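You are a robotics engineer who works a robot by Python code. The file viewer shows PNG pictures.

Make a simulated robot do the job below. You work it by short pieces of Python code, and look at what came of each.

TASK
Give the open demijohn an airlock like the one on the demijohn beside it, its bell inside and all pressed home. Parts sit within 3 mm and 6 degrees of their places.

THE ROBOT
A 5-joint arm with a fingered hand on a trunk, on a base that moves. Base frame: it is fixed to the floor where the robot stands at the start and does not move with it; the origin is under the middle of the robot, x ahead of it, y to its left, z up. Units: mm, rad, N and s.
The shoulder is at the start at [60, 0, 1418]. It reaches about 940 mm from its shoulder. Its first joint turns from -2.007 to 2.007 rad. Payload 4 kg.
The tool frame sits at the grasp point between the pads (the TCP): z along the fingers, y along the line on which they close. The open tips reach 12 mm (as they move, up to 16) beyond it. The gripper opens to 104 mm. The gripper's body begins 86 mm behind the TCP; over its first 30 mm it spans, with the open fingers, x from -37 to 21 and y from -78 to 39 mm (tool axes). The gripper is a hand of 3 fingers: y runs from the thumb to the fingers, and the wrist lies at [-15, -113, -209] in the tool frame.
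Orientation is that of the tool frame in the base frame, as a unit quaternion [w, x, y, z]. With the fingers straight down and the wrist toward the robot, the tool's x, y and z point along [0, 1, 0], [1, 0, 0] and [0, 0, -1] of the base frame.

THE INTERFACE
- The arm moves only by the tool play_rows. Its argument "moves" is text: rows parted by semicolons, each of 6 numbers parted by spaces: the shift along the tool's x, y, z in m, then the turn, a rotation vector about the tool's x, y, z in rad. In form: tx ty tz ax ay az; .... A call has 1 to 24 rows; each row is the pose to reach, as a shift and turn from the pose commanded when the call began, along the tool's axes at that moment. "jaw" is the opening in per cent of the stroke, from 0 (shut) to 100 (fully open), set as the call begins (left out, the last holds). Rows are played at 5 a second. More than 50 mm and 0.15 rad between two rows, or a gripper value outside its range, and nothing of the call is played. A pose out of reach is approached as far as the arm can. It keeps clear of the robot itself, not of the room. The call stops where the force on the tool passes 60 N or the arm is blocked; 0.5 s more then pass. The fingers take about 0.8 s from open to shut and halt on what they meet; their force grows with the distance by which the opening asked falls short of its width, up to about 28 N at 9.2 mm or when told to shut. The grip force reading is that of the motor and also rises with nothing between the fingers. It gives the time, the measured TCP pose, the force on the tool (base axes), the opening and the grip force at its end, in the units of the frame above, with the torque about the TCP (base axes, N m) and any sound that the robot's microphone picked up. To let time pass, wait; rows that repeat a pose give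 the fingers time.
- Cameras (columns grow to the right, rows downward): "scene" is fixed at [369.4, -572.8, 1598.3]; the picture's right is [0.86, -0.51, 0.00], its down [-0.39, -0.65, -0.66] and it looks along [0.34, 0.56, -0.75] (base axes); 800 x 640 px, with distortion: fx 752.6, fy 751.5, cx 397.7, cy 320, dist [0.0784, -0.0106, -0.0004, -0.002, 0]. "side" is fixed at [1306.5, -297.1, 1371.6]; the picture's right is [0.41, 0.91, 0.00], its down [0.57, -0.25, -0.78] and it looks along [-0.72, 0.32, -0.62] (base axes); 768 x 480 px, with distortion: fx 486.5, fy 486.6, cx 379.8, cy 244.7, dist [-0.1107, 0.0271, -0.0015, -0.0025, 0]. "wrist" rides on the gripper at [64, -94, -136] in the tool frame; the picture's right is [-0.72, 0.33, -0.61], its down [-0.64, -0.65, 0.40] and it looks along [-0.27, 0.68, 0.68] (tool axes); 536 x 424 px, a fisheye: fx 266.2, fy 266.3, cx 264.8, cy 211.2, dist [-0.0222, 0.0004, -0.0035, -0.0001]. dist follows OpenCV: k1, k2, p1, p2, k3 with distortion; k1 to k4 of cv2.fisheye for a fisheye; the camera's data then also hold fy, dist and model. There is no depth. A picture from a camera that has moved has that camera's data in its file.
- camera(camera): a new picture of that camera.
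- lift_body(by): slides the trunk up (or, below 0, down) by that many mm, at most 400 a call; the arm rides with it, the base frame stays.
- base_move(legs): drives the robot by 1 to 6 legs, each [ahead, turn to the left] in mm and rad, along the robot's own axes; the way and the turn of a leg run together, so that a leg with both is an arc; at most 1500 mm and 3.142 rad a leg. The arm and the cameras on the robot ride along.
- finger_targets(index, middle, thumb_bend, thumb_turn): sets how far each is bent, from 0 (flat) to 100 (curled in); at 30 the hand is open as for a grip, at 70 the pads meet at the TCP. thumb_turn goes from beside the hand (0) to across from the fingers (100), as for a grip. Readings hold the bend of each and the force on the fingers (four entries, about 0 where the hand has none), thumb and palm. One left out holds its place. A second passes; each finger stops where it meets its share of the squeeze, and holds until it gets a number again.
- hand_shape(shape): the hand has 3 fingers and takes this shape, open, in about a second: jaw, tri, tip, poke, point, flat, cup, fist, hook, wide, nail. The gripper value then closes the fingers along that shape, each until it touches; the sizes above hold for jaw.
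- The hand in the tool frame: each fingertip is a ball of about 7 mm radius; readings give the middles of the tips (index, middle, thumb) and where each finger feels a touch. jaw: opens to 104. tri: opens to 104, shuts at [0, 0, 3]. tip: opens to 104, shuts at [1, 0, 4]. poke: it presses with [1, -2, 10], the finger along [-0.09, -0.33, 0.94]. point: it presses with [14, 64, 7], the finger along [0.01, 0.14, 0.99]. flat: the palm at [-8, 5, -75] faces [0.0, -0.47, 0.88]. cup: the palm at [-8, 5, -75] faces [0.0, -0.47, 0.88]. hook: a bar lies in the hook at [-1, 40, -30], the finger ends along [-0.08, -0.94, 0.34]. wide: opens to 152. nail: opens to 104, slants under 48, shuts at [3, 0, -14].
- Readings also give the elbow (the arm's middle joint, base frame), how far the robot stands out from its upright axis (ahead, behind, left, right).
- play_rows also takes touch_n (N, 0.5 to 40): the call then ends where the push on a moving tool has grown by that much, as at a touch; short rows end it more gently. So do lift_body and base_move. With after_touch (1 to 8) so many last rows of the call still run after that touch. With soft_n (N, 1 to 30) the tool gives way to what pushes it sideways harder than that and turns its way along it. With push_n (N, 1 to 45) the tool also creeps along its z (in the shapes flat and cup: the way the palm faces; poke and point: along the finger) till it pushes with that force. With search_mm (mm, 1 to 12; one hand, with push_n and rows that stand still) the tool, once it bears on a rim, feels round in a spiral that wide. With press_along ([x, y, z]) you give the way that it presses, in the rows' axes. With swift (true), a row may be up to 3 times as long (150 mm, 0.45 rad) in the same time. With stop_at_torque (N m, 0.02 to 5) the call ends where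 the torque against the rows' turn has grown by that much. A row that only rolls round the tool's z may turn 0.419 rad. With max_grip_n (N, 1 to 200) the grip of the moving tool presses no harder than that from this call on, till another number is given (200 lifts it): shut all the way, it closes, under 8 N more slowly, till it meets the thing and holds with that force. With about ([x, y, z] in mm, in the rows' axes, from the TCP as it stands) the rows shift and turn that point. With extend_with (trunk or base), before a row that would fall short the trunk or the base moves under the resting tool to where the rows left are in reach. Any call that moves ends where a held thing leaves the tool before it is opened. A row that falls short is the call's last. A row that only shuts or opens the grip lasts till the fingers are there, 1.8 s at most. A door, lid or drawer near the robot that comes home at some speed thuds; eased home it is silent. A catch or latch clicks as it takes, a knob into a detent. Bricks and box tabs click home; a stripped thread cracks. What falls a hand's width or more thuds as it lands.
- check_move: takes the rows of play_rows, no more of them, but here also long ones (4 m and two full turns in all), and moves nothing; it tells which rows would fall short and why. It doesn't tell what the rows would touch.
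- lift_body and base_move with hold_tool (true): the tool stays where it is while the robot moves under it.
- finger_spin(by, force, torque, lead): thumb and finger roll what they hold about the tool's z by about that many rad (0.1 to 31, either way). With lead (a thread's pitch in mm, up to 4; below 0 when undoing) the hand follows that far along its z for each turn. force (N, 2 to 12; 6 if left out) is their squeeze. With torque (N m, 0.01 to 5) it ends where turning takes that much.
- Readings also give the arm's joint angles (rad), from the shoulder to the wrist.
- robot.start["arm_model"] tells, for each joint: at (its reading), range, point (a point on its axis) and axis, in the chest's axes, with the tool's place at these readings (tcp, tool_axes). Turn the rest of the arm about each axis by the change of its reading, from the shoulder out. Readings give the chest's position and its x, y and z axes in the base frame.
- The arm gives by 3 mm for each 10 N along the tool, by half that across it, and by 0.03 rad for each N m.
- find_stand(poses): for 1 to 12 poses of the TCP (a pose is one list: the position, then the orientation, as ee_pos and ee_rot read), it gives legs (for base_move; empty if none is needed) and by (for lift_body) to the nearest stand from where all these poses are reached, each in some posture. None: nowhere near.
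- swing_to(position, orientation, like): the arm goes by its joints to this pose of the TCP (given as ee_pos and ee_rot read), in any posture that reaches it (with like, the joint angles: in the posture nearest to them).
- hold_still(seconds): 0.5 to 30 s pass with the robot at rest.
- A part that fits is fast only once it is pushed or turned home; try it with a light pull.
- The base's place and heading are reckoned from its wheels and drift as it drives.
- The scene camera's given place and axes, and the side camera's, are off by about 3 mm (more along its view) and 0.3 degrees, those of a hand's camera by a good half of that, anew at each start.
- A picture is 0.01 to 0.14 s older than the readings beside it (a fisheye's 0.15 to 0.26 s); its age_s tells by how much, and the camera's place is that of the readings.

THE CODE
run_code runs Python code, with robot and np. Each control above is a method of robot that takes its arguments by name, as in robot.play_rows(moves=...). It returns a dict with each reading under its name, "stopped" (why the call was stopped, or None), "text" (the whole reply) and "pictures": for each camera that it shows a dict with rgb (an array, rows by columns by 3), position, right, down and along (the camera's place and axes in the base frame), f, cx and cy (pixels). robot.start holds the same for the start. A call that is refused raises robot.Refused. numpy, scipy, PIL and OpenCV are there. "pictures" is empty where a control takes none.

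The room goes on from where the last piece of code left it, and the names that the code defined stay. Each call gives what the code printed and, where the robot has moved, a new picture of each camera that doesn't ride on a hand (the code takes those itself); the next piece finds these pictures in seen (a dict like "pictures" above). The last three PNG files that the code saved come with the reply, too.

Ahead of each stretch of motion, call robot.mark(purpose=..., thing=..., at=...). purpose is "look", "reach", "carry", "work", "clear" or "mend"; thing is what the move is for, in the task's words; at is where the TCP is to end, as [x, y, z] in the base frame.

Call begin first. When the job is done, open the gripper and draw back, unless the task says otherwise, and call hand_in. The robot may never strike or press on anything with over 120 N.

Request:
begin()

```text
The code runs in /workdir/runs/start0.
time: 0.0
ee_pos: [310.5, -136.5, 955.4]
ee_rot: [0.203, 0.857, 0.454, 0.137]
ft_force: [0.1, -0.6, -1.5]
moment: [-0.02, -0.04, 0.04]
opening: 103.7
finger_force: 0.1
shape: jaw
bend: [30.0, 30.0, 30.0, 97.0]
finger forces: [0.1, 0.0, 0.0, 0.0, 0.0, 0.0]
fingertips: [[6.2, 58.6, 2.8], [-11.2, 59.5, 4.5], [0.2, -58.6, 2.0]]
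joint angles: [0.564, 1.684, 0.0, 2.328, 0.0, -2.011, 0.054]
elbow: [340.2, -176.3, 1343.2]
trunk travel left (down, up): [-931.0, 59.0]
robot x, y, heading: [1.8, 1.2, -0.001]
stands out: [426.0, 286.0, 326.0, 326.0]
chest position: [1.2, 0.1, 1419.1]
chest axes: [[1.0, 0.0, 0.0], [0.0, 1.0, 0.0], [0.0, 0.0, 1.0]]
at 0 s; pictures: scene, side
```

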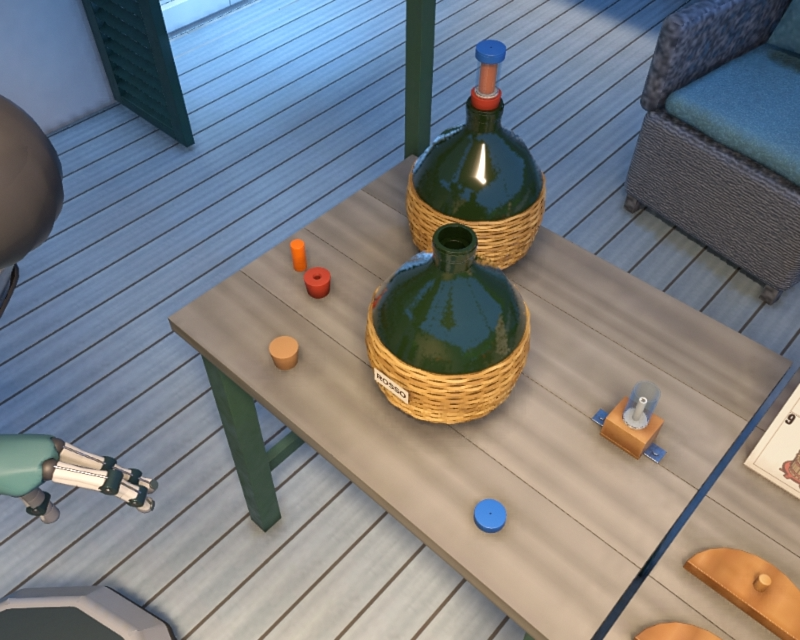

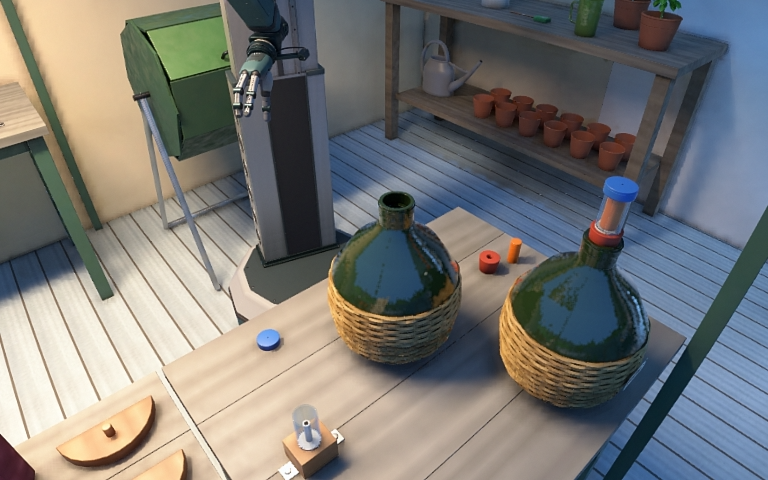

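```python
import numpy as np, cv2
from PIL import Image
s=robot.start
for k,v in s.items():
    if k not in('pictures','text'): print(k,v)
for k,p in s['pictures'].items():
    print(k,{a:b for a,b in p.items() if a!='rgb'})
def crop(img,x0,y0,x1,y1,z,name=None):
    c=cv2.resize(img[y0:y1,x0:x1],None,fx=z,fy=z,interpolation=cv2.INTER_CUBIC)
    if name: Image.fromarray(c).save(name)
    return c
S0=s['pictures']['scene'];D0=s['pictures']['side']
crop(S0['rgb'],420,25,560,275,5,'a.png')
crop(S0['rgb'],250,225,360,385,7,'b.png')
crop(S0['rgb'],460,365,690,545,5,'c.png')
```

```text
stopped None
time 0.0
ee_pos [310.5, -136.5, 955.4]
ee_rot [0.203, 0.857, 0.454, 0.137]
ft_force [0.1, -0.6, -1.5]
moment [-0.02, -0.04, 0.04]
opening 103.7
finger_force 0.1
shape jaw
bend [30.0, 30.0, 30.0, 97.0]
finger forces [0.1, 0.0, 0.0, 0.0, 0.0, 0.0]
fingertips [[6.2, 58.6, 2.8], [-11.2, 59.5, 4.5], [0.2, -58.6, 2.0]]
joint angles [0.564, 1.684, 0.0, 2.328, 0.0, -2.011, 0.054]
elbow [340.2, -176.3, 1343.2]
trunk travel left (down, up) [-931.0, 59.0]
robot x, y, heading [1.8, 1.2, -0.001]
stands out [426.0, 286.0, 326.0, 326.0]
chest position [1.2, 0.1, 1419.1]
chest axes [[1.0, 0.0, 0.0], [0.0, 1.0, 0.0], [0.0, 0.0, 1.0]]
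arm_model {'at': [0.56304, 1.68494, 0.0, 2.32809, 0.0, -2.0101, 0.05358], 'range': [[-1.95477, 1.95477], [-0.31416, 2.70526], [0.0, 0.0], [0.03491, 2.56563], [0.0, 0.0], [-2.00713, 2.00713], [-3.00197, 3.00197]], 'point': [[60.0, 0.0, -99.9], [60.0, 0.0, 0.1], [145.5, -54.0, -11.5], [341.5, -177.7, -75.7], [288.4, -144.2, -177.4], [132.4, -45.7, -332.6], [186.1, -79.6, -361.9]], 'axis': [[0.0, 0.0, -1.0], [0.5338, 0.8456, 0.0], [0.0, 0.0, 0.0], [0.5338, 0.8456, 0.0], [0.0, 0.0, 0.0], [0.5338, 0.8456, 0.0], [0.7679, -0.4847, -0.4188]], 'slides': [False, False, False, False, False, False, False], 'tcp': [310.0, -137.7, -462.4], 'tool_axes': [[0.552, 0.8324, 0.0487], [0.7217, -0.5062, 0.4721], [0.4177, -0.2255, -0.8802]]}
scene {'position': array([ 369.4, -572.8, 1598.3]), 'right': array([ 0.8591, -0.5119,  0.    ]), 'down': array([-0.3858, -0.6474, -0.6573]), 'along': array([ 0.3364,  0.5646, -0.7537]), 'f': 752.6, 'cx': 397.7, 'cy': 320.0, 'fy': 751.5, 'dist': array([ 0.0784, -0.0106, -0.0004, -0.002 ,  0.    ]), 'model': 'radial', 'age_s': 0.075}
wrist {'position': array([ 219.8,   -7.2, 1033.4]), 'right': array([-0.4183, -0.6264,  0.6577]), 'down': array([-0.6558, -0.2928, -0.6958]), 'along': array([ 0.6285, -0.7225, -0.2883]), 'f': 266.2, 'cx': 264.8, 'cy': 211.2, 'fy': 266.3, 'dist': array([-0.0222,  0.0004, -0.0035, -0.0001]), 'model': 'fisheye', 'age_s': 0.231}
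side {'position': array([1306.5, -297.1, 1371.6]), 'right': array([0.4088, 0.9126, 0.    ]), 'down': array([ 0.566 , -0.2535, -0.7845]), 'along': array([-0.7159,  0.3207, -0.6202]), 'f': 486.5, 'cx': 379.8, 'cy': 244.7, 'fy': 486.6, 'dist': array([-0.1107,  0.0271, -0.0015, -0.0025,  0.    ]), 'model': 'radial', 'age_s': 0.098}
at 0 s; pictures: a.png, b.png, c.png
```

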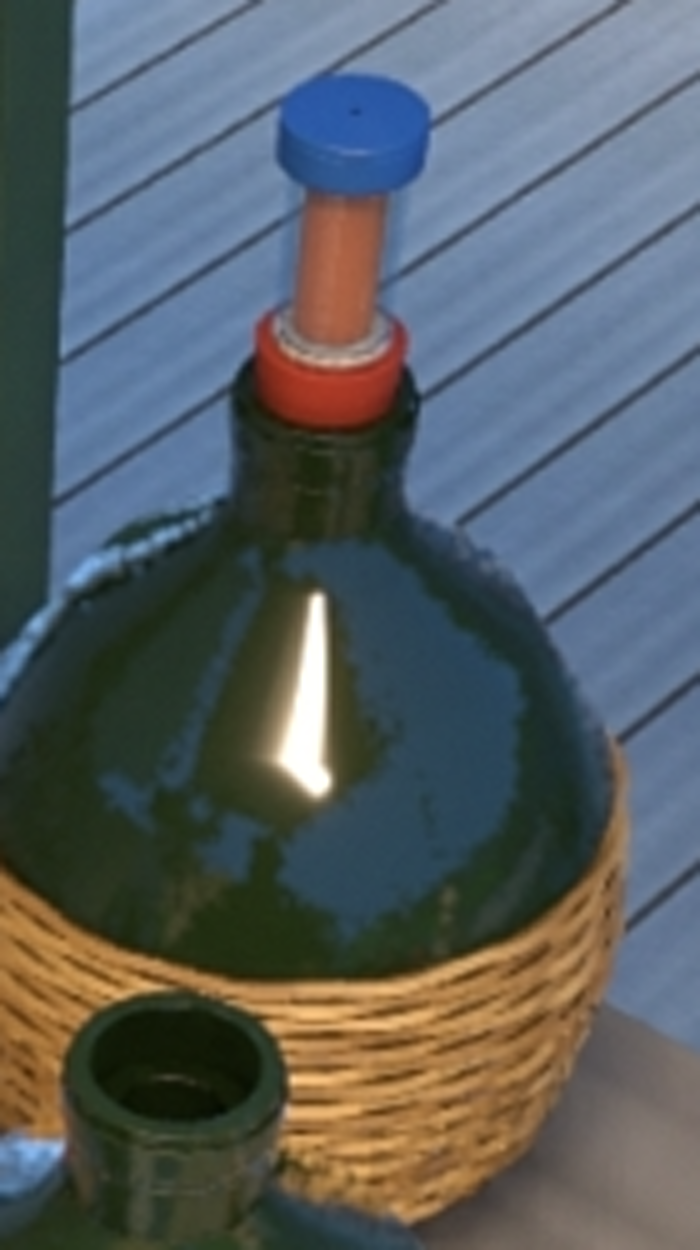

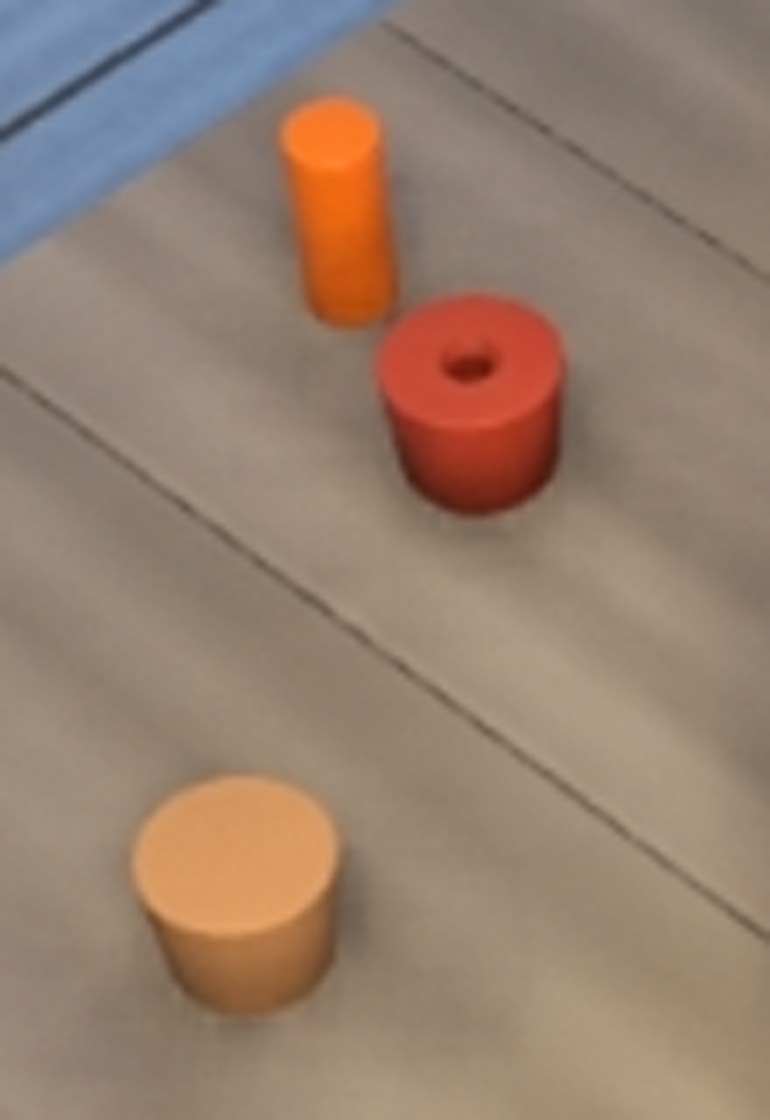

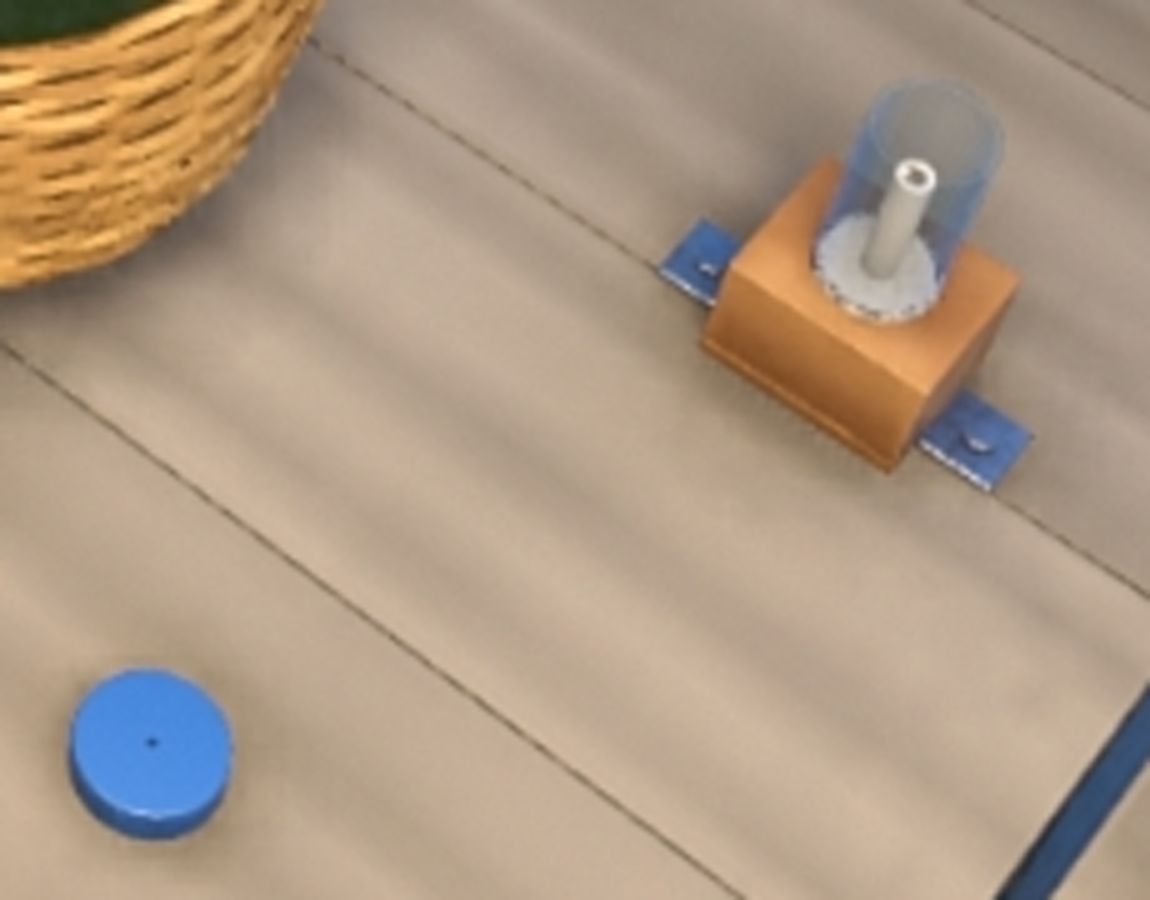

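```python
crop(D0['rgb'],570,165,660,275,10,'a.png')
crop(D0['rgb'],365,180,535,285,7,'b.png')
crop(D0['rgb'],240,320,360,480,7,'c.png')
```

```text
at 0 s; pictures: a.png, b.png, c.png
```

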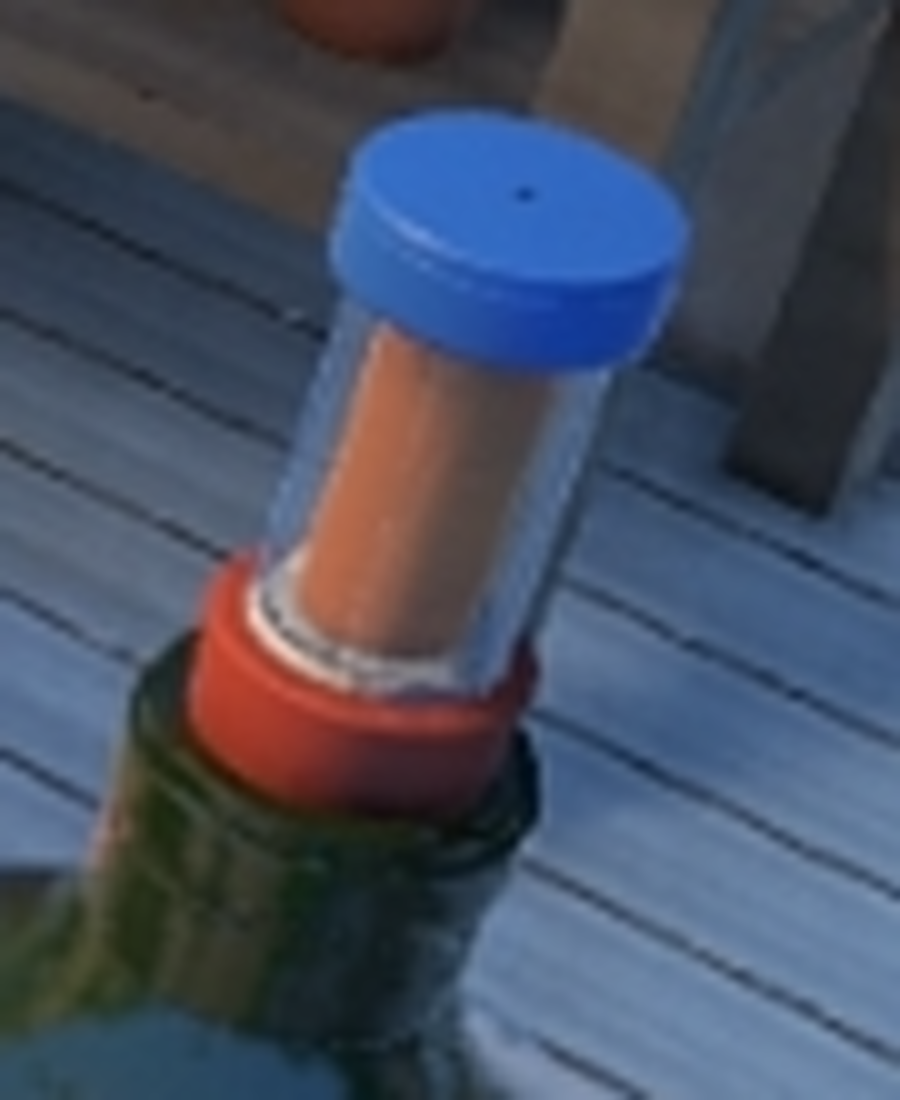

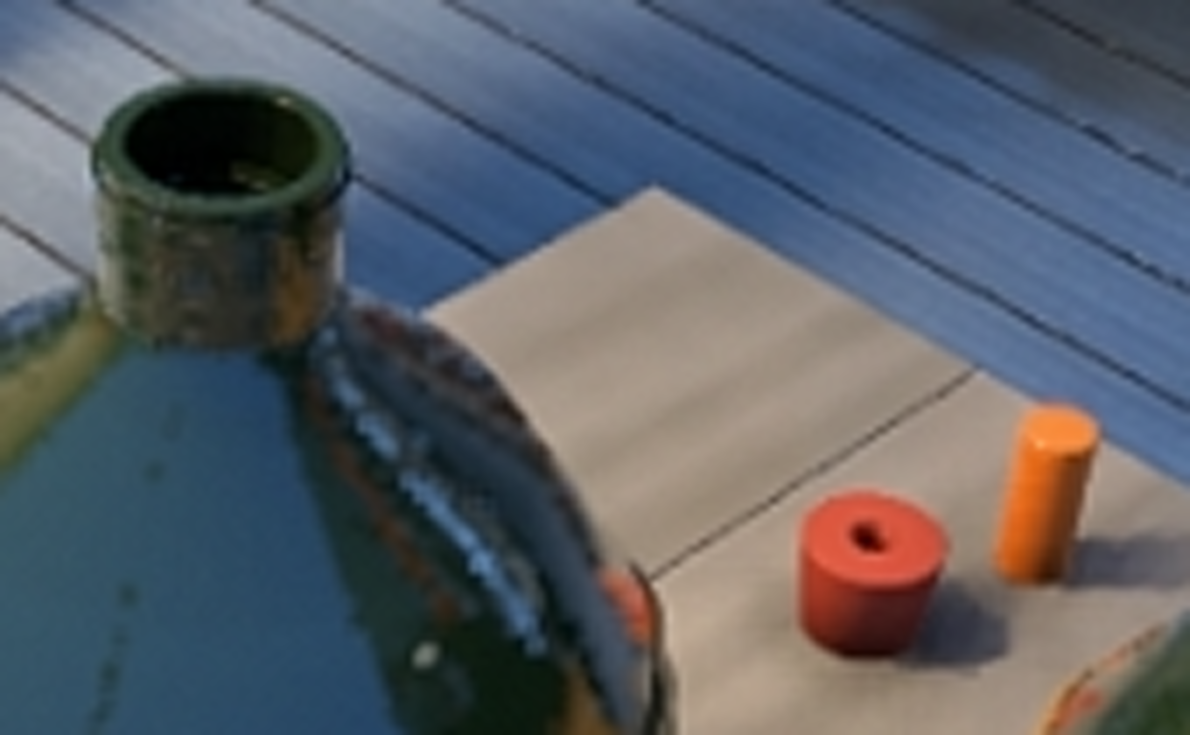

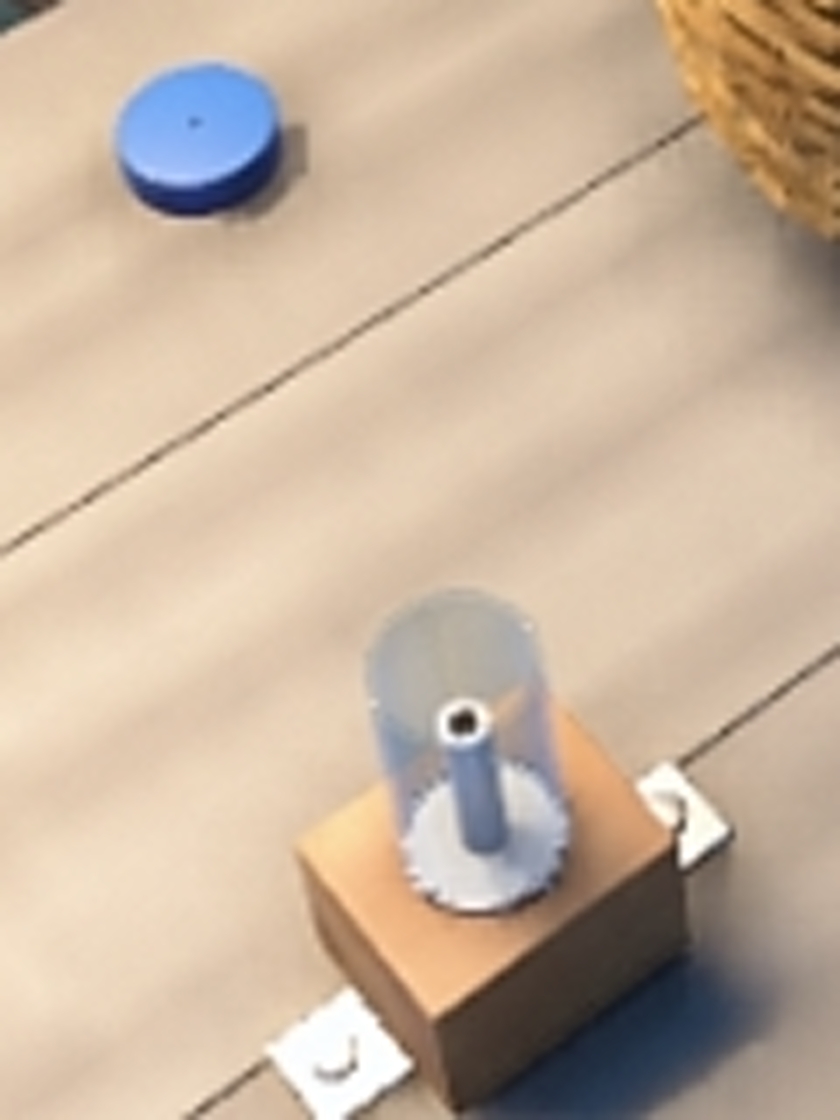

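```python
def Kof(c): return np.array([[c['f'],0,c['cx']],[0,c['fy'],c['cy']],[0,0,1.]])
def Rof(c):
    R=np.array([c['right'],c['down'],c['along']],float)
    U,_,Vt=np.linalg.svd(R); return U@Vt
def ray(c,uv):
    p=np.array(uv,float).reshape(-1,1,2)
    if c['model']=='fisheye': n=cv2.fisheye.undistortPoints(p,Kof(c),np.array(c['dist'],float))
    else: n=cv2.undistortPointsIter(p,Kof(c),np.array(c['dist'],float),None,None,(3,100,1e-10))
    n=n.reshape(-1,2); d=np.c_[n,np.ones(len(n))]@Rof(c); d/=np.linalg.norm(d,axis=1)[:,None]
    return d[0] if np.ndim(uv)==1 else d
def proj(c,P):
    P=np.array(P,float); q=(P.reshape(-1,3)-c['position'])@Rof(c).T
    if c['model']=='fisheye':
        r=np.hypot(q[:,0],q[:,1]); th=np.arctan2(r,q[:,2]); k=c['dist']
        td=th*(1+k[0]*th**2+k[1]*th**4+k[2]*th**6+k[3]*th**8)
        uv=np.c_[c['f']*td*q[:,0]/r+c['cx'],c['fy']*td*q[:,1]/r+c['cy']]
    else:
        uv=cv2.projectPoints(q.reshape(-1,1,3),np.zeros(3),np.zeros(3),Kof(c),np.array(c['dist'],float))[0].reshape(-1,2)
    return uv[0] if P.ndim==1 else uv
def tri(*obs):
    A=np.zeros((3,3));b=np.zeros(3);L=[]
    for c,uv in obs:
        d=ray(c,uv);M=np.eye(3)-np.outer(d,d);A+=M;b+=M@c['position'];L.append((M,c['position']))
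    P=np.linalg.solve(A,b)
    return P,[round(float(np.linalg.norm(M@(P-o))),2) for M,o in L]
def onz(c,uv,z):
    d=ray(c,uv);return c['position']+d*(z-c['position'][2])/d[2]
def px(x0,y0,z,X,Y): return (x0+(X+.5)/z-.5,y0+(Y+.5)/z-.5)
np.set_printoptions(precision=2,suppress=True,linewidth=150)
pts={
'refcap':(px(420,25,5,355,111),px(570,165,10,524,194)),
'neck':(px(420,25,5,177,1062),px(365,180,7,221,144)),
'bung':(px(250,225,7,470,360),px(365,180,7,871,538)),
'bell':(px(250,225,7,332,134),px(365,180,7,1059,430)),
'cap':(px(460,365,5,152,742),px(240,320,7,195,122)),
'tube':(px(460,365,5,914,176),px(240,320,7,463,722)),
'bodytop':(px(460,365,5,934,135),px(240,320,7,455,668)),
'bodyfloor':(px(460,365,5,879,265),px(240,320,7,487,838)),
'blockA':(px(460,365,5,733,265),px(240,320,7,550,693)),
'blockB':(px(460,365,5,923,392),px(240,320,7,296,850)),
'blockC':(px(460,365,5,1020,279),px(240,320,7,437,1020)),
'blockD':(px(460,365,5,831,157),px(240,320,7,679,845)),
'corner':((169.5,318.5),px(365,180,7,655,185)),
}
T={}
for k,(a,b) in pts.items():
    T[k],e=tri((S0,a),(D0,b));print(k,T[k],e)
```

```text
refcap [ 967.33  184.83 1066.13] [1.04, 1.04]
neck [771.55 -31.81 982.15] [0.67, 0.67]
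bung [693.61 226.47 728.9 ] [0.1, 0.1]
bell [692.48 292.34 747.58] [0.31, 0.31]
cap [ 700.81 -246.42  707.12] [0.72, 0.72]
tube [ 938.84 -242.88  780.59] [0.95, 0.95]
bodytop [ 939.05 -242.94  799.46] [1.41, 1.41]
bodyfloor [ 939.84 -242.8   738.22] [1.13, 1.13]
blockA [ 909.75 -220.06  732.35] [1.6, 1.6]
blockB [ 924.58 -278.12  734.45] [0.28, 0.28]
blockC [ 971.46 -263.83  734.78] [1.26, 1.26]
blockD [ 955.28 -207.7   735.2 ] [1.45, 1.45]
corner [464.29 293.87 694.7 ] [1.64, 1.64]
at 0 s; pictures: none, as the robot has not moved
```

```python
W0=s['pictures']['wrist']
crop(W0['rgb'],0,0,536,424,2,'a.png')
crop(S0['rgb'],0,300,400,640,3,'b.png')
crop(D0['rgb'],180,0,400,340,3,'c.png')
for n,uv in dict(c1=(169.5,318.5),e=(535,630),far=(790,365),back=(412,156),e2=(600,628)).items(): print(n,onz(S0,uv,695))
for n,uv in dict(l1=(265,531),l2=(281,516),l3=(251,519)).items(): print(n,onz(S0,uv,0))
for n,uv in dict(c1=(458,206),e=(162,368),far=(685,339)).items(): print(n,onz(D0,uv,695))
```

```text
c1 [464.21 291.31 695.  ]
e [ 665.17 -387.98  695.  ]
far [1228.93 -271.73  695.  ]
back [1015.14  455.97  695.  ]
e2 [ 731.52 -423.97  695.  ]
l1 [504.33 235.66   0.  ]
l2 [550.13 250.17   0.  ]
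l3 [489.02 278.71  -0.  ]
c1 [463.04 295.46 695.  ]
e [ 686.32 -432.3   695.  ]
far [1021.28  459.36  695.  ]
at 0 s; pictures: a.png, b.png, c.png
```

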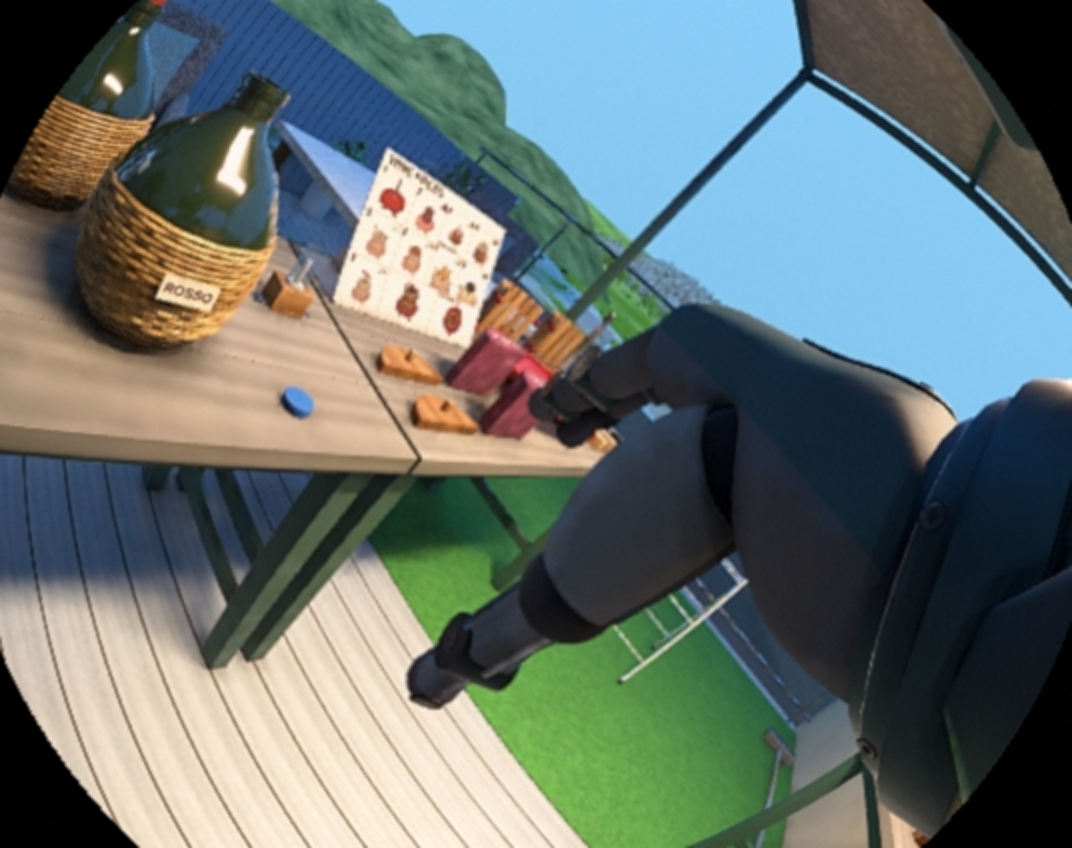

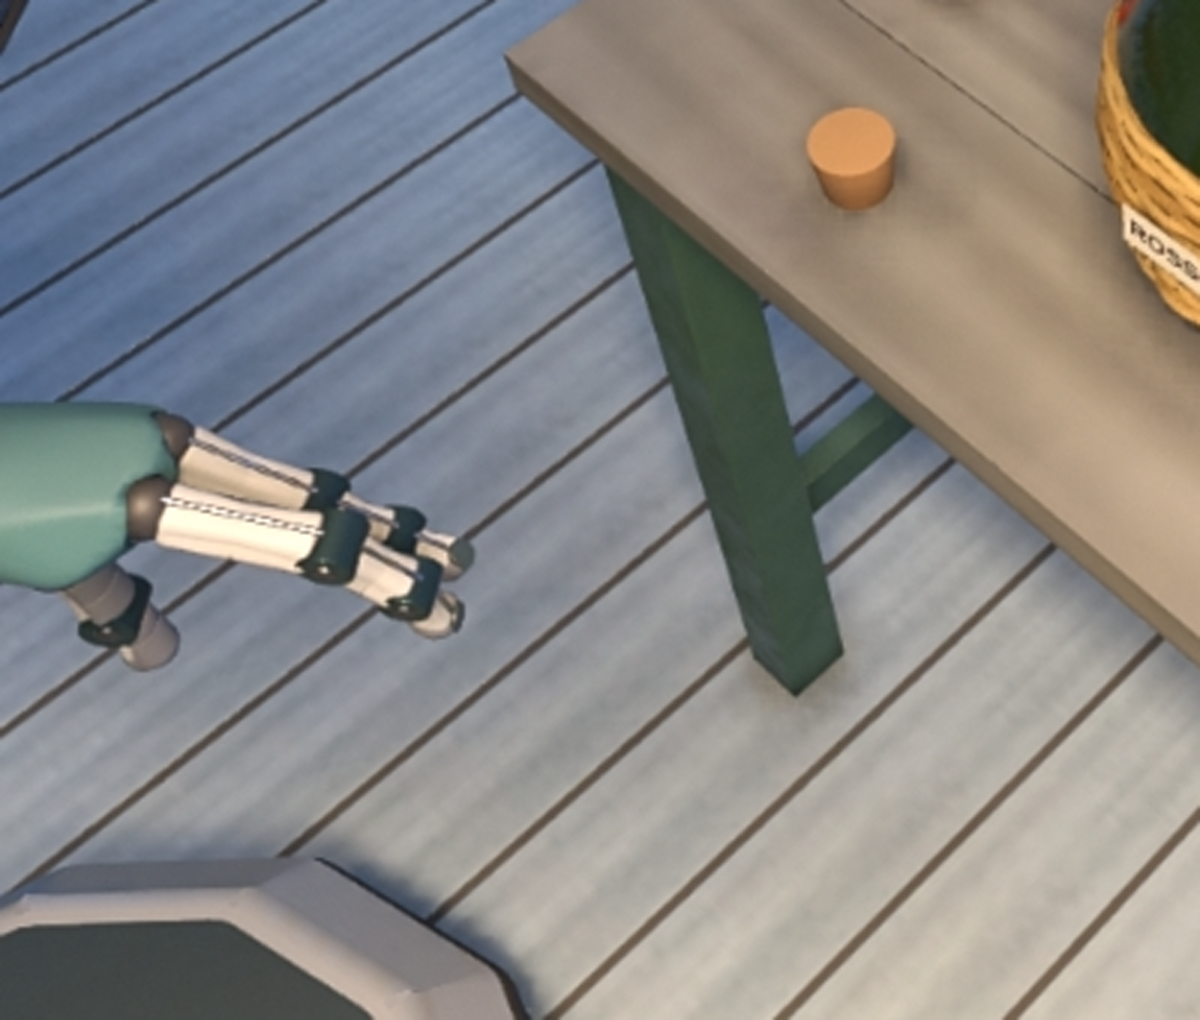

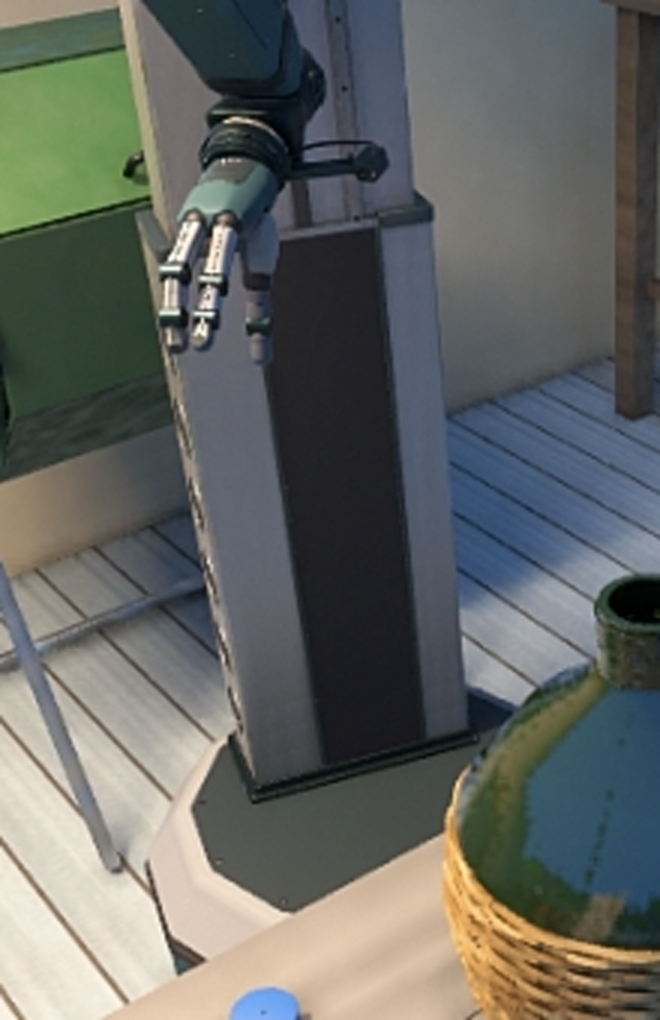

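```python
from scipy.spatial.transform import Rotation as Rot
from scipy.optimize import least_squares
AM=s['arm_model']
def q2R(q): return Rot.from_quat([q[1],q[2],q[3],q[0]]).as_matrix()
def R2q(R):
    x,y,z,w=Rot.from_matrix(R).as_quat(); return [float(w),float(x),float(y),float(z)]
J=[0,1,3,5,6]
def fk(q):
    R=np.eye(3);t=np.zeros(3);P=[]
    for i in J:
        a=np.array(AM['axis'][i]);a=a/np.linalg.norm(a);p=np.array(AM['point'][i])
        P.append(R@p+t)
        Ri=Rot.from_rotvec(a*(q[i]-AM['at'][i])).as_matrix()
        t=t+R@(p-Ri@p);R=R@Ri
    return R@np.array(AM['tcp'])+t,R@np.array(AM['tool_axes']).T,P
p,R,P=fk(AM['at'])
for i,pp in zip(J,P): print(i,R.T@(pp-p), R.T@np.array(AM['axis'][i]))
def ik(pc,zdir=(0,0,-1),q0=(0,1.5,0,1.5,0,-0.5,0)):
    def f(x):
        q=np.zeros(7);q[J]=x;p,R,_=fk(q);return np.r_[p-pc,300*(R[:,2]-np.array(zdir))]
    lo=[AM['range'][i][0] for i in J];hi=[AM['range'][i][1] for i in J]
    r=least_squares(f,np.array(q0)[J],bounds=(lo,hi));q=np.zeros(7);q[J]=r.x
    return q,np.linalg.norm(r.fun)
for uv in [(106,586),(168,625),(177,639),(30,587)]: print(onz(S0,uv,120))
for bx,cz in [(200,1419),(200,1300),(230,1300),(230,1250),(200,1250)]:
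    print(bx,cz)
    for n,pt in dict(bung=(694,226,718),bell=(692,292,738),cap=(701,-246,706),body=(939,-243,785),bodyup=(939,-243,860),neck=(772,-32,1000),neckup=(772,-32,1130)).items():
        q,e=ik(np.array(pt)-[bx,0,cz]);print('  ',n,q[J],round(e,1),fk(q)[1][:,1],fk(q)[2][2]+[bx,0,cz])
```

```text
0 [  -5.72  -78.99 -454.55] [-0.05 -0.47  0.88]
1 [  -0.85  -31.78 -542.57] [ 1.   -0.04  0.03]
3 [   2.92  225.54 -318.2 ] [ 1.   -0.04  0.03]
5 [ -15.13 -113.47 -209.18] [ 1.   -0.04  0.03]
6 [ -15.14  -71.38 -153.31] [0.  0.6 0.8]
[184.23 231.71 120.  ]
[261.82  96.71 120.  ]
[267.72  63.38 120.  ]
[ 60.53 306.81 120.  ]
200 1419
   bung [-0.45  1.89  1.18 -0.57 -0.  ] 0.0 [ 0.9   0.43 -0.  ] [ 539.98  134.95 1277.8 ]
   bell [-0.57  1.84  1.15 -0.49 -0.  ] 0.0 [ 0.84  0.54 -0.  ] [ 527.56  169.75 1291.97]
   cap [ 0.54  1.94  1.05 -0.5  -0.  ] 0.0 [ 0.86 -0.51 -0.  ] [ 519.49 -155.13 1260.47]
   body [0.37 2.08 0.21 0.16 0.01] 41.2 [ 0.93 -0.36  0.04] [ 519.01  -99.24 1220.03]
   bodyup [0.36 1.98 0.21 0.29 0.  ] 2.9 [ 0.93 -0.36  0.  ] [ 536.22 -105.47 1248.38]
   neck [ 0.09  1.05  1.95 -0.51 -0.  ] 0.0 [ 1.   -0.09 -0.  ] [ 571.81  -28.75 1555.17]
   neckup [ 0.09  0.68  2.11 -0.3  -0.  ] 0.0 [ 1.   -0.09 -0.  ] [ 501.49  -22.26 1659.42]
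200 1300
   bung [-0.45  1.51  1.64 -0.65 -0.  ] 0.0 [ 0.9   0.43 -0.  ] [ 567.12  148.04 1282.05]
   bell [-0.57  1.47  1.59 -0.56 -0.  ] 0.0 [ 0.84  0.54 -0.  ] [ 548.28  182.89 1297.52]
   cap [ 0.54  1.56  1.55 -0.61 -0.  ] 0.0 [ 0.86 -0.51 -0.  ] [ 551.75 -174.41 1268.02]
   body [ 0.36  1.7   0.67  0.13 -0.  ] 0.0 [ 0.93 -0.36 -0.  ] [ 570.17 -118.4  1220.47]
   bodyup [ 0.36  1.44  0.96  0.09 -0.  ] 0.0 [ 0.93 -0.36 -0.  ] [ 578.91 -121.74 1306.41]
   neck [ 0.09  0.71  2.1  -0.32 -0.  ] 0.0 [ 1.   -0.09 -0.  ] [ 508.71  -22.93 1532.87]
   neckup [ 0.09  0.37  2.13 -0.01 -0.  ] 0.0 [ 1.   -0.09 -0.  ] [ 418.08  -14.57 1602.36]
230 1300
   bung [-0.48  1.51  1.71 -0.73 -0.  ] 0.0 [ 0.89  0.46 -0.  ] [ 592.9   156.67 1283.65]
   bell [-0.6   1.46  1.67 -0.63 -0.  ] 0.0 [ 0.83  0.56 -0.  ] [ 572.22  192.14 1301.29]
   cap [ 0.57  1.55  1.63 -0.68 -0.  ] 0.0 [ 0.84 -0.54 -0.  ] [ 576.21 -183.84 1270.86]
   body [ 0.38  1.59  0.92 -0.01 -0.  ] 0.0 [ 0.93 -0.37 -0.  ] [ 604.54 -125.67 1257.28]
   bodyup [ 0.38  1.36  1.15 -0.01 -0.  ] 0.0 [ 0.93 -0.37 -0.  ] [ 605.55 -126.07 1333.27]
   neck [ 0.1   0.67  2.2  -0.38 -0.  ] 0.0 [ 1.  -0.1 -0. ] [ 529.92  -23.5  1541.86]
   neckup [ 0.1   0.31  2.23 -0.05 -0.  ] 0.0 [ 1.  -0.1 -0. ] [ 428.8   -13.59 1611.73]
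230 1250
   bung [-0.48  1.36  1.86 -0.72 -0.  ] 0.0 [ 0.89  0.46 -0.  ] [ 591.79  156.09 1283.62]
   bell [-0.6   1.31  1.81 -0.62 -0.  ] 0.0 [ 0.83  0.56 -0.  ] [ 569.09  190.01 1300.82]
   cap [ 0.57  1.4   1.78 -0.68 -0.  ] 0.0 [ 0.84 -0.54 -0.  ] [ 576.73 -184.17 1270.9 ]
   body [ 0.38  1.43  1.08 -0.02 -0.  ] 0.0 [ 0.93 -0.37 -0.  ] [ 606.92 -126.62 1259.6 ]
   bodyup [ 0.38  1.23  1.25  0.01 -0.  ] 0.0 [ 0.93 -0.37 -0.  ] [ 598.97 -123.45 1326.67]
   neck [ 0.1   0.53  2.23 -0.27 -0.  ] 0.0 [ 1.  -0.1 -0. ] [ 492.08  -19.79 1524.58]
   neckup [ 0.1   0.2   2.21  0.09 -0.  ] 0.0 [ 1.  -0.1 -0. ] [ 392.09  -10.   1575.74]
200 1250
   bung [-0.45  1.37  1.78 -0.65 -0.  ] 0.0 [ 0.9   0.43 -0.  ] [ 566.21  147.6  1281.95]
   bell [-0.57  1.32  1.73 -0.55 -0.  ] 0.0 [ 0.84  0.54 -0.  ] [ 545.57  181.17 1296.89]
   cap [ 0.54  1.41  1.7  -0.61 -0.  ] 0.0 [ 0.86 -0.51 -0.  ] [ 552.63 -174.94 1268.17]
   body [ 0.36  1.52  0.88  0.09 -0.  ] 0.0 [ 0.93 -0.36 -0.  ] [ 578.46 -121.57 1230.86]
   bodyup [ 0.36  1.31  1.08  0.11 -0.  ] 0.0 [ 0.93 -0.36 -0.  ] [ 575.27 -120.35 1301.96]
   neck [ 0.09  0.57  2.13 -0.21 -0.  ] 0.0 [ 1.   -0.09 -0.  ] [ 474.73  -19.8  1514.8 ]
   neckup [ 0.09  0.27  2.1   0.12 -0.  ] 0.0 [ 1.   -0.09 -0.  ] [ 385.    -11.52 1567.6 ]
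at 0 s; pictures: none, as the robot has not moved
```

```python
from scipy.ndimage import map_coordinates, gaussian_filter
def circ(c,r,a0=0,a1=2*np.pi,n=90,R=np.eye(3)):
    a=np.linspace(a0,a1,n);return np.array(c)+np.c_[r*np.cos(a),r*np.sin(a),0*a]@R.T
def near_arc(cam,c,r,half=1.45,n=40,far=False):
    d=cam['position']-np.array(c);a=np.arctan2(d[1],d[0])+(np.pi if far else 0);return circ(c,r,a-half,a+half,n)
def sides(cam,c0,r0,c1,r1,n=12,t0=.08,t1=.92):
    c0=np.array(c0,float);c1=np.array(c1,float);ax=(c1-c0)/np.linalg.norm(c1-c0);k=(r1-r0)/np.linalg.norm(c1-c0)
    d=cam['position']-c0;h=d@ax;e=d-h*ax;D=np.linalg.norm(e);e/=D;f=np.cross(ax,e)
    ca=np.clip((r0+k*h)/D,-1,1);sa=np.sqrt(1-ca*ca);t=np.linspace(t0,t1,n)[:,None]
    return [c0+(c1-c0)*t+(r0+(r1-r0)*t)*(ca*e+sg*sa*f) for sg in(1,-1)]
def overlay(cam,curves,box=None,z=8,name=None,col=(0,255,0),pad=12,gamma=1):
    U=[proj(cam,c) for c in curves]
    if box is None:
        A=np.vstack(U);H,W=cam['rgb'].shape[:2]
        box=(max(0,int(A[:,0].min()-pad)),max(0,int(A[:,1].min()-pad)),min(W,int(A[:,0].max()+pad)),min(H,int(A[:,1].max()+pad)))
    img=cam['rgb'] if gamma==1 else (255*(cam['rgb']/255.)**gamma).astype(np.uint8)
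    im=np.ascontiguousarray(crop(img,*box,z))
    for u in U:
        for p in (np.atleast_2d(u)-box[:2]+.5)*z-.5: cv2.circle(im,(int(round(p[0])),int(round(p[1]))),1,col,-1)
    if name: Image.fromarray(im).save(name)
    return im
def hcat(ims,name):
    H=max(i.shape[0] for i in ims);Image.fromarray(np.hstack([np.pad(i,((0,H-i.shape[0]),(0,4),(0,0))) for i in ims])).save(name)
def edgefit(model,x0,rng=(2.5,2,1.2,1.2),prior=None,fs=0.3):
    # model(x)-> list of (cam,curve3d)
    x=np.array(x0,float)
    for rg in rng:
        obs=[]
        for cam,cv in model(x):
            u=proj(cam,cv);t=np.gradient(u,axis=0);t/=np.linalg.norm(t,axis=1)[:,None]+1e-9;n=np.c_[-t[:,1],t[:,0]]
            ss=np.arange(-rg-.5,rg+.51,.1);pp=u[:,None,:]+ss[None,:,None]*n[:,None,:]
            if '_f' not in cam: cam['_f']=[gaussian_filter(cam['rgb'][...,k].astype(float),.5) for k in range(3)]
            v=np.stack([map_coordinates(f,[pp[...,1],pp[...,0]],order=3,mode='nearest') for f in cam['_f']],-1)
            g=np.linalg.norm(v[:,10:]-v[:,:-10],axis=-1);sm=ss[5:-5];i=g.argmax(1)
            w=(i>0)&(i<len(sm)-1);w=w*np.clip(g.max(1)/15,0,1)
            obs.append((u+sm[i][:,None]*n,n,w))
        def res(x):
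            r=[((proj(cam,cv)-o)*n).sum(1)*w for (cam,cv),(o,n,w) in zip(model(x),obs)]
            if prior is not None: r.append(prior(x))
            return np.concatenate(r)
        r=least_squares(res,x,loss='soft_l1',f_scale=fs,diff_step=None);x=r.x
    return x,float(np.median(np.abs(r.fun))),obs
def frustum(cam,x,y,zt,rt,zb,rb):
    return [circ((x,y,zt),rt,n=60),near_arc(cam,(x,y,zb),rb,1.2,24)]+sides(cam,(x,y,zb),rb,(x,y,zt),rt)
F={}
ims=[]
for n,x0 in dict(bung=(693.6,226.5,729,21.5,695,18),bell=(692.5,292.3,747.5,11.5,695,11.5),cap=(700.8,-246.4,707,21,695,21)).items():
    # per-camera lateral offset absorbs calibration error
    def model(x):
        o=[]
        for cam,sg in((S0,1),(D0,-1)):
            o+=[(cam,c) for c in frustum(cam,x[0],x[1],x[2]+sg*x[6],x[3],x[4]+sg*x[6],x[5])]
        return o
    x,e,_=edgefit(model,list(x0)+[0]);F[n]=x;print(n,x,e,'h',x[2]-x[4])
    for cam in(S0,D0): ims.append(overlay(cam,[c for k,c in model(x) if k is cam],z=8,pad=5))
hcat(ims,'a.png')
def model(x):
    o=[]
    for cam,sg in((S0,1),(D0,-1)):
        o+=[(cam,circ((x[0],x[1],x[2]+sg*x[4]),x[3],n=60))]
    return o
x,e,_=edgefit(model,[771.5,-31.8,982,19.5,0]);F['neck']=x;print('neck',x,e)
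hcat([overlay(cam,[c for k,c in model(x) if k is cam]+[circ(x[:3],26)],z=12,pad=10,gamma=.6) for cam in (S0,D0)],'b.png')
```

```text
bung [693.76 227.33 728.08  21.68 695.75  18.29  -0.62] 0.10234994055661195 h 32.3313393342313
bell [692.24 293.04 747.31  11.48 693.86  10.59  -0.63] 0.10951947912275392 h 53.44543537664822
cap [ 702.61 -245.59  705.54   20.4   693.23   20.51   -3.38] 0.12200504451234193 h 12.308496756911268
neck [771.78 -31.49 981.88  20.5   -1.27] 0.09989581212144576
at 0 s; pictures: a.png, b.png
```

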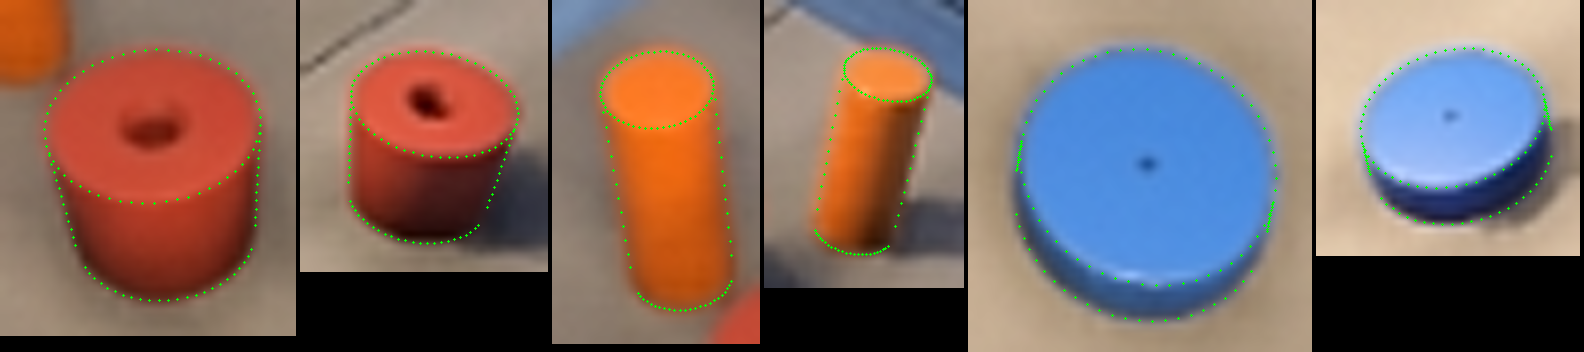

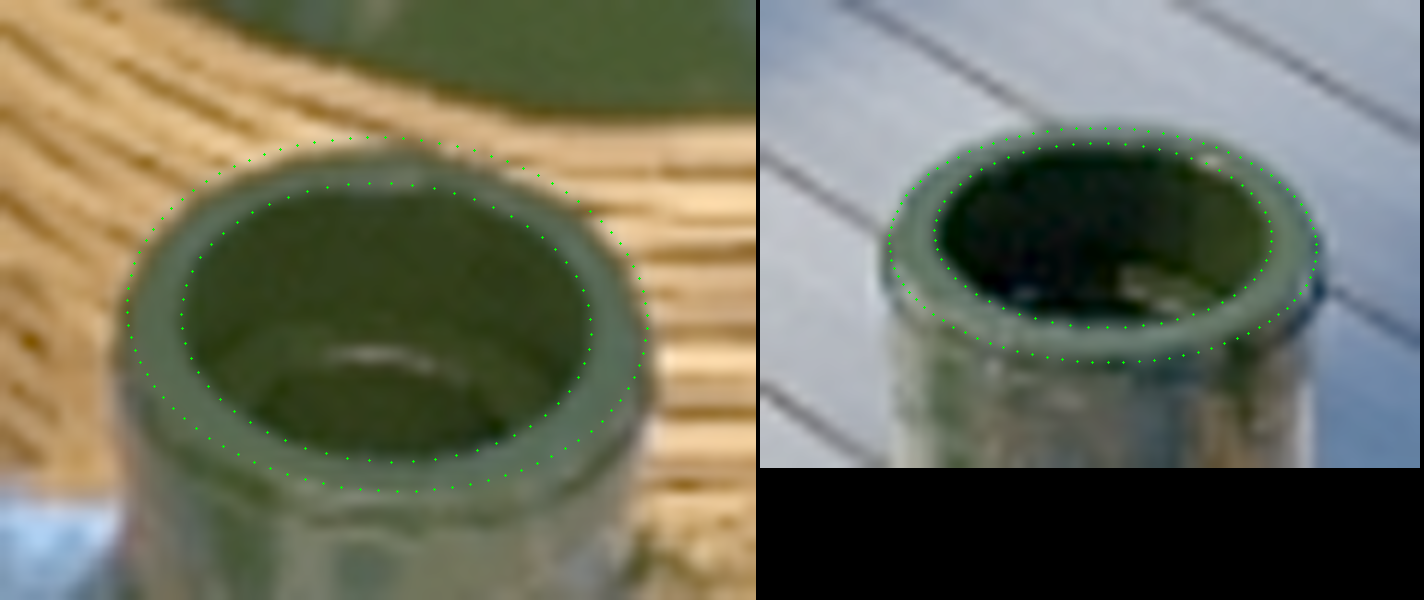

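```python
ims=[]
for cam in(S0,D0):
    def model(x):
        c=lambda z:(x[0],x[1],z)
        zt=1066+(1.5 if cam is S0 else -1.5)
        return [(cam,k) for k in [circ(c(zt),x[2],n=60),near_arc(cam,c(x[3]),x[2],1.3),near_arc(cam,c(x[4]),x[5],1.9),near_arc(cam,c(x[6]),x[7],1.1)]]
    x,e,_=edgefit(model,[967.3,184.8,20.5,1053,999,21.7,982,20],rng=(3,2.5,2,1.2));print(x,e)
    ims.append(overlay(cam,[c for k,c in model(x)],z=12,pad=8,gamma=.7))
hcat(ims,'a.png')
ims=[]
for cam,dz in((S0,2.3),(D0,-2.3)):
    def model(x):
        c=lambda z:(x[0],x[1],z)
        return [(cam,k) for k in [circ(c(780.6+dz),x[2],n=30),near_arc(cam,c(x[3]),x[4],1.5,far=True),near_arc(cam,c(x[5]),x[6],1.4)]]
    x,e,_=edgefit(model,[939,-242.8,5.5,799.5+dz,17.3,735+dz,17.3],rng=(2,1.5,1.2));print(x,e)
    ims.append(overlay(cam,[c for k,c in model(x)]+[circ((x[0],x[1],x[3]),x[4],n=40)],z=14,pad=8))
hcat(ims,'b.png')
```

```text
[ 963.96  180.28   20.58 1055.58 1003.6    19.69  984.74   20.09] 0.0967207481163398
[ 964.84  188.6    20.65 1051.88  996.43   22.04  981.33   21.31] 0.11959495664688195
[ 938.28 -244.88    4.89  802.05   17.22  737.15   15.8 ] 0.13724263752445579
[ 937.2  -241.78    2.63  799.01   16.64  736.21   16.44] 0.14272463326639317
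at 0 s; pictures: a.png, b.png
```

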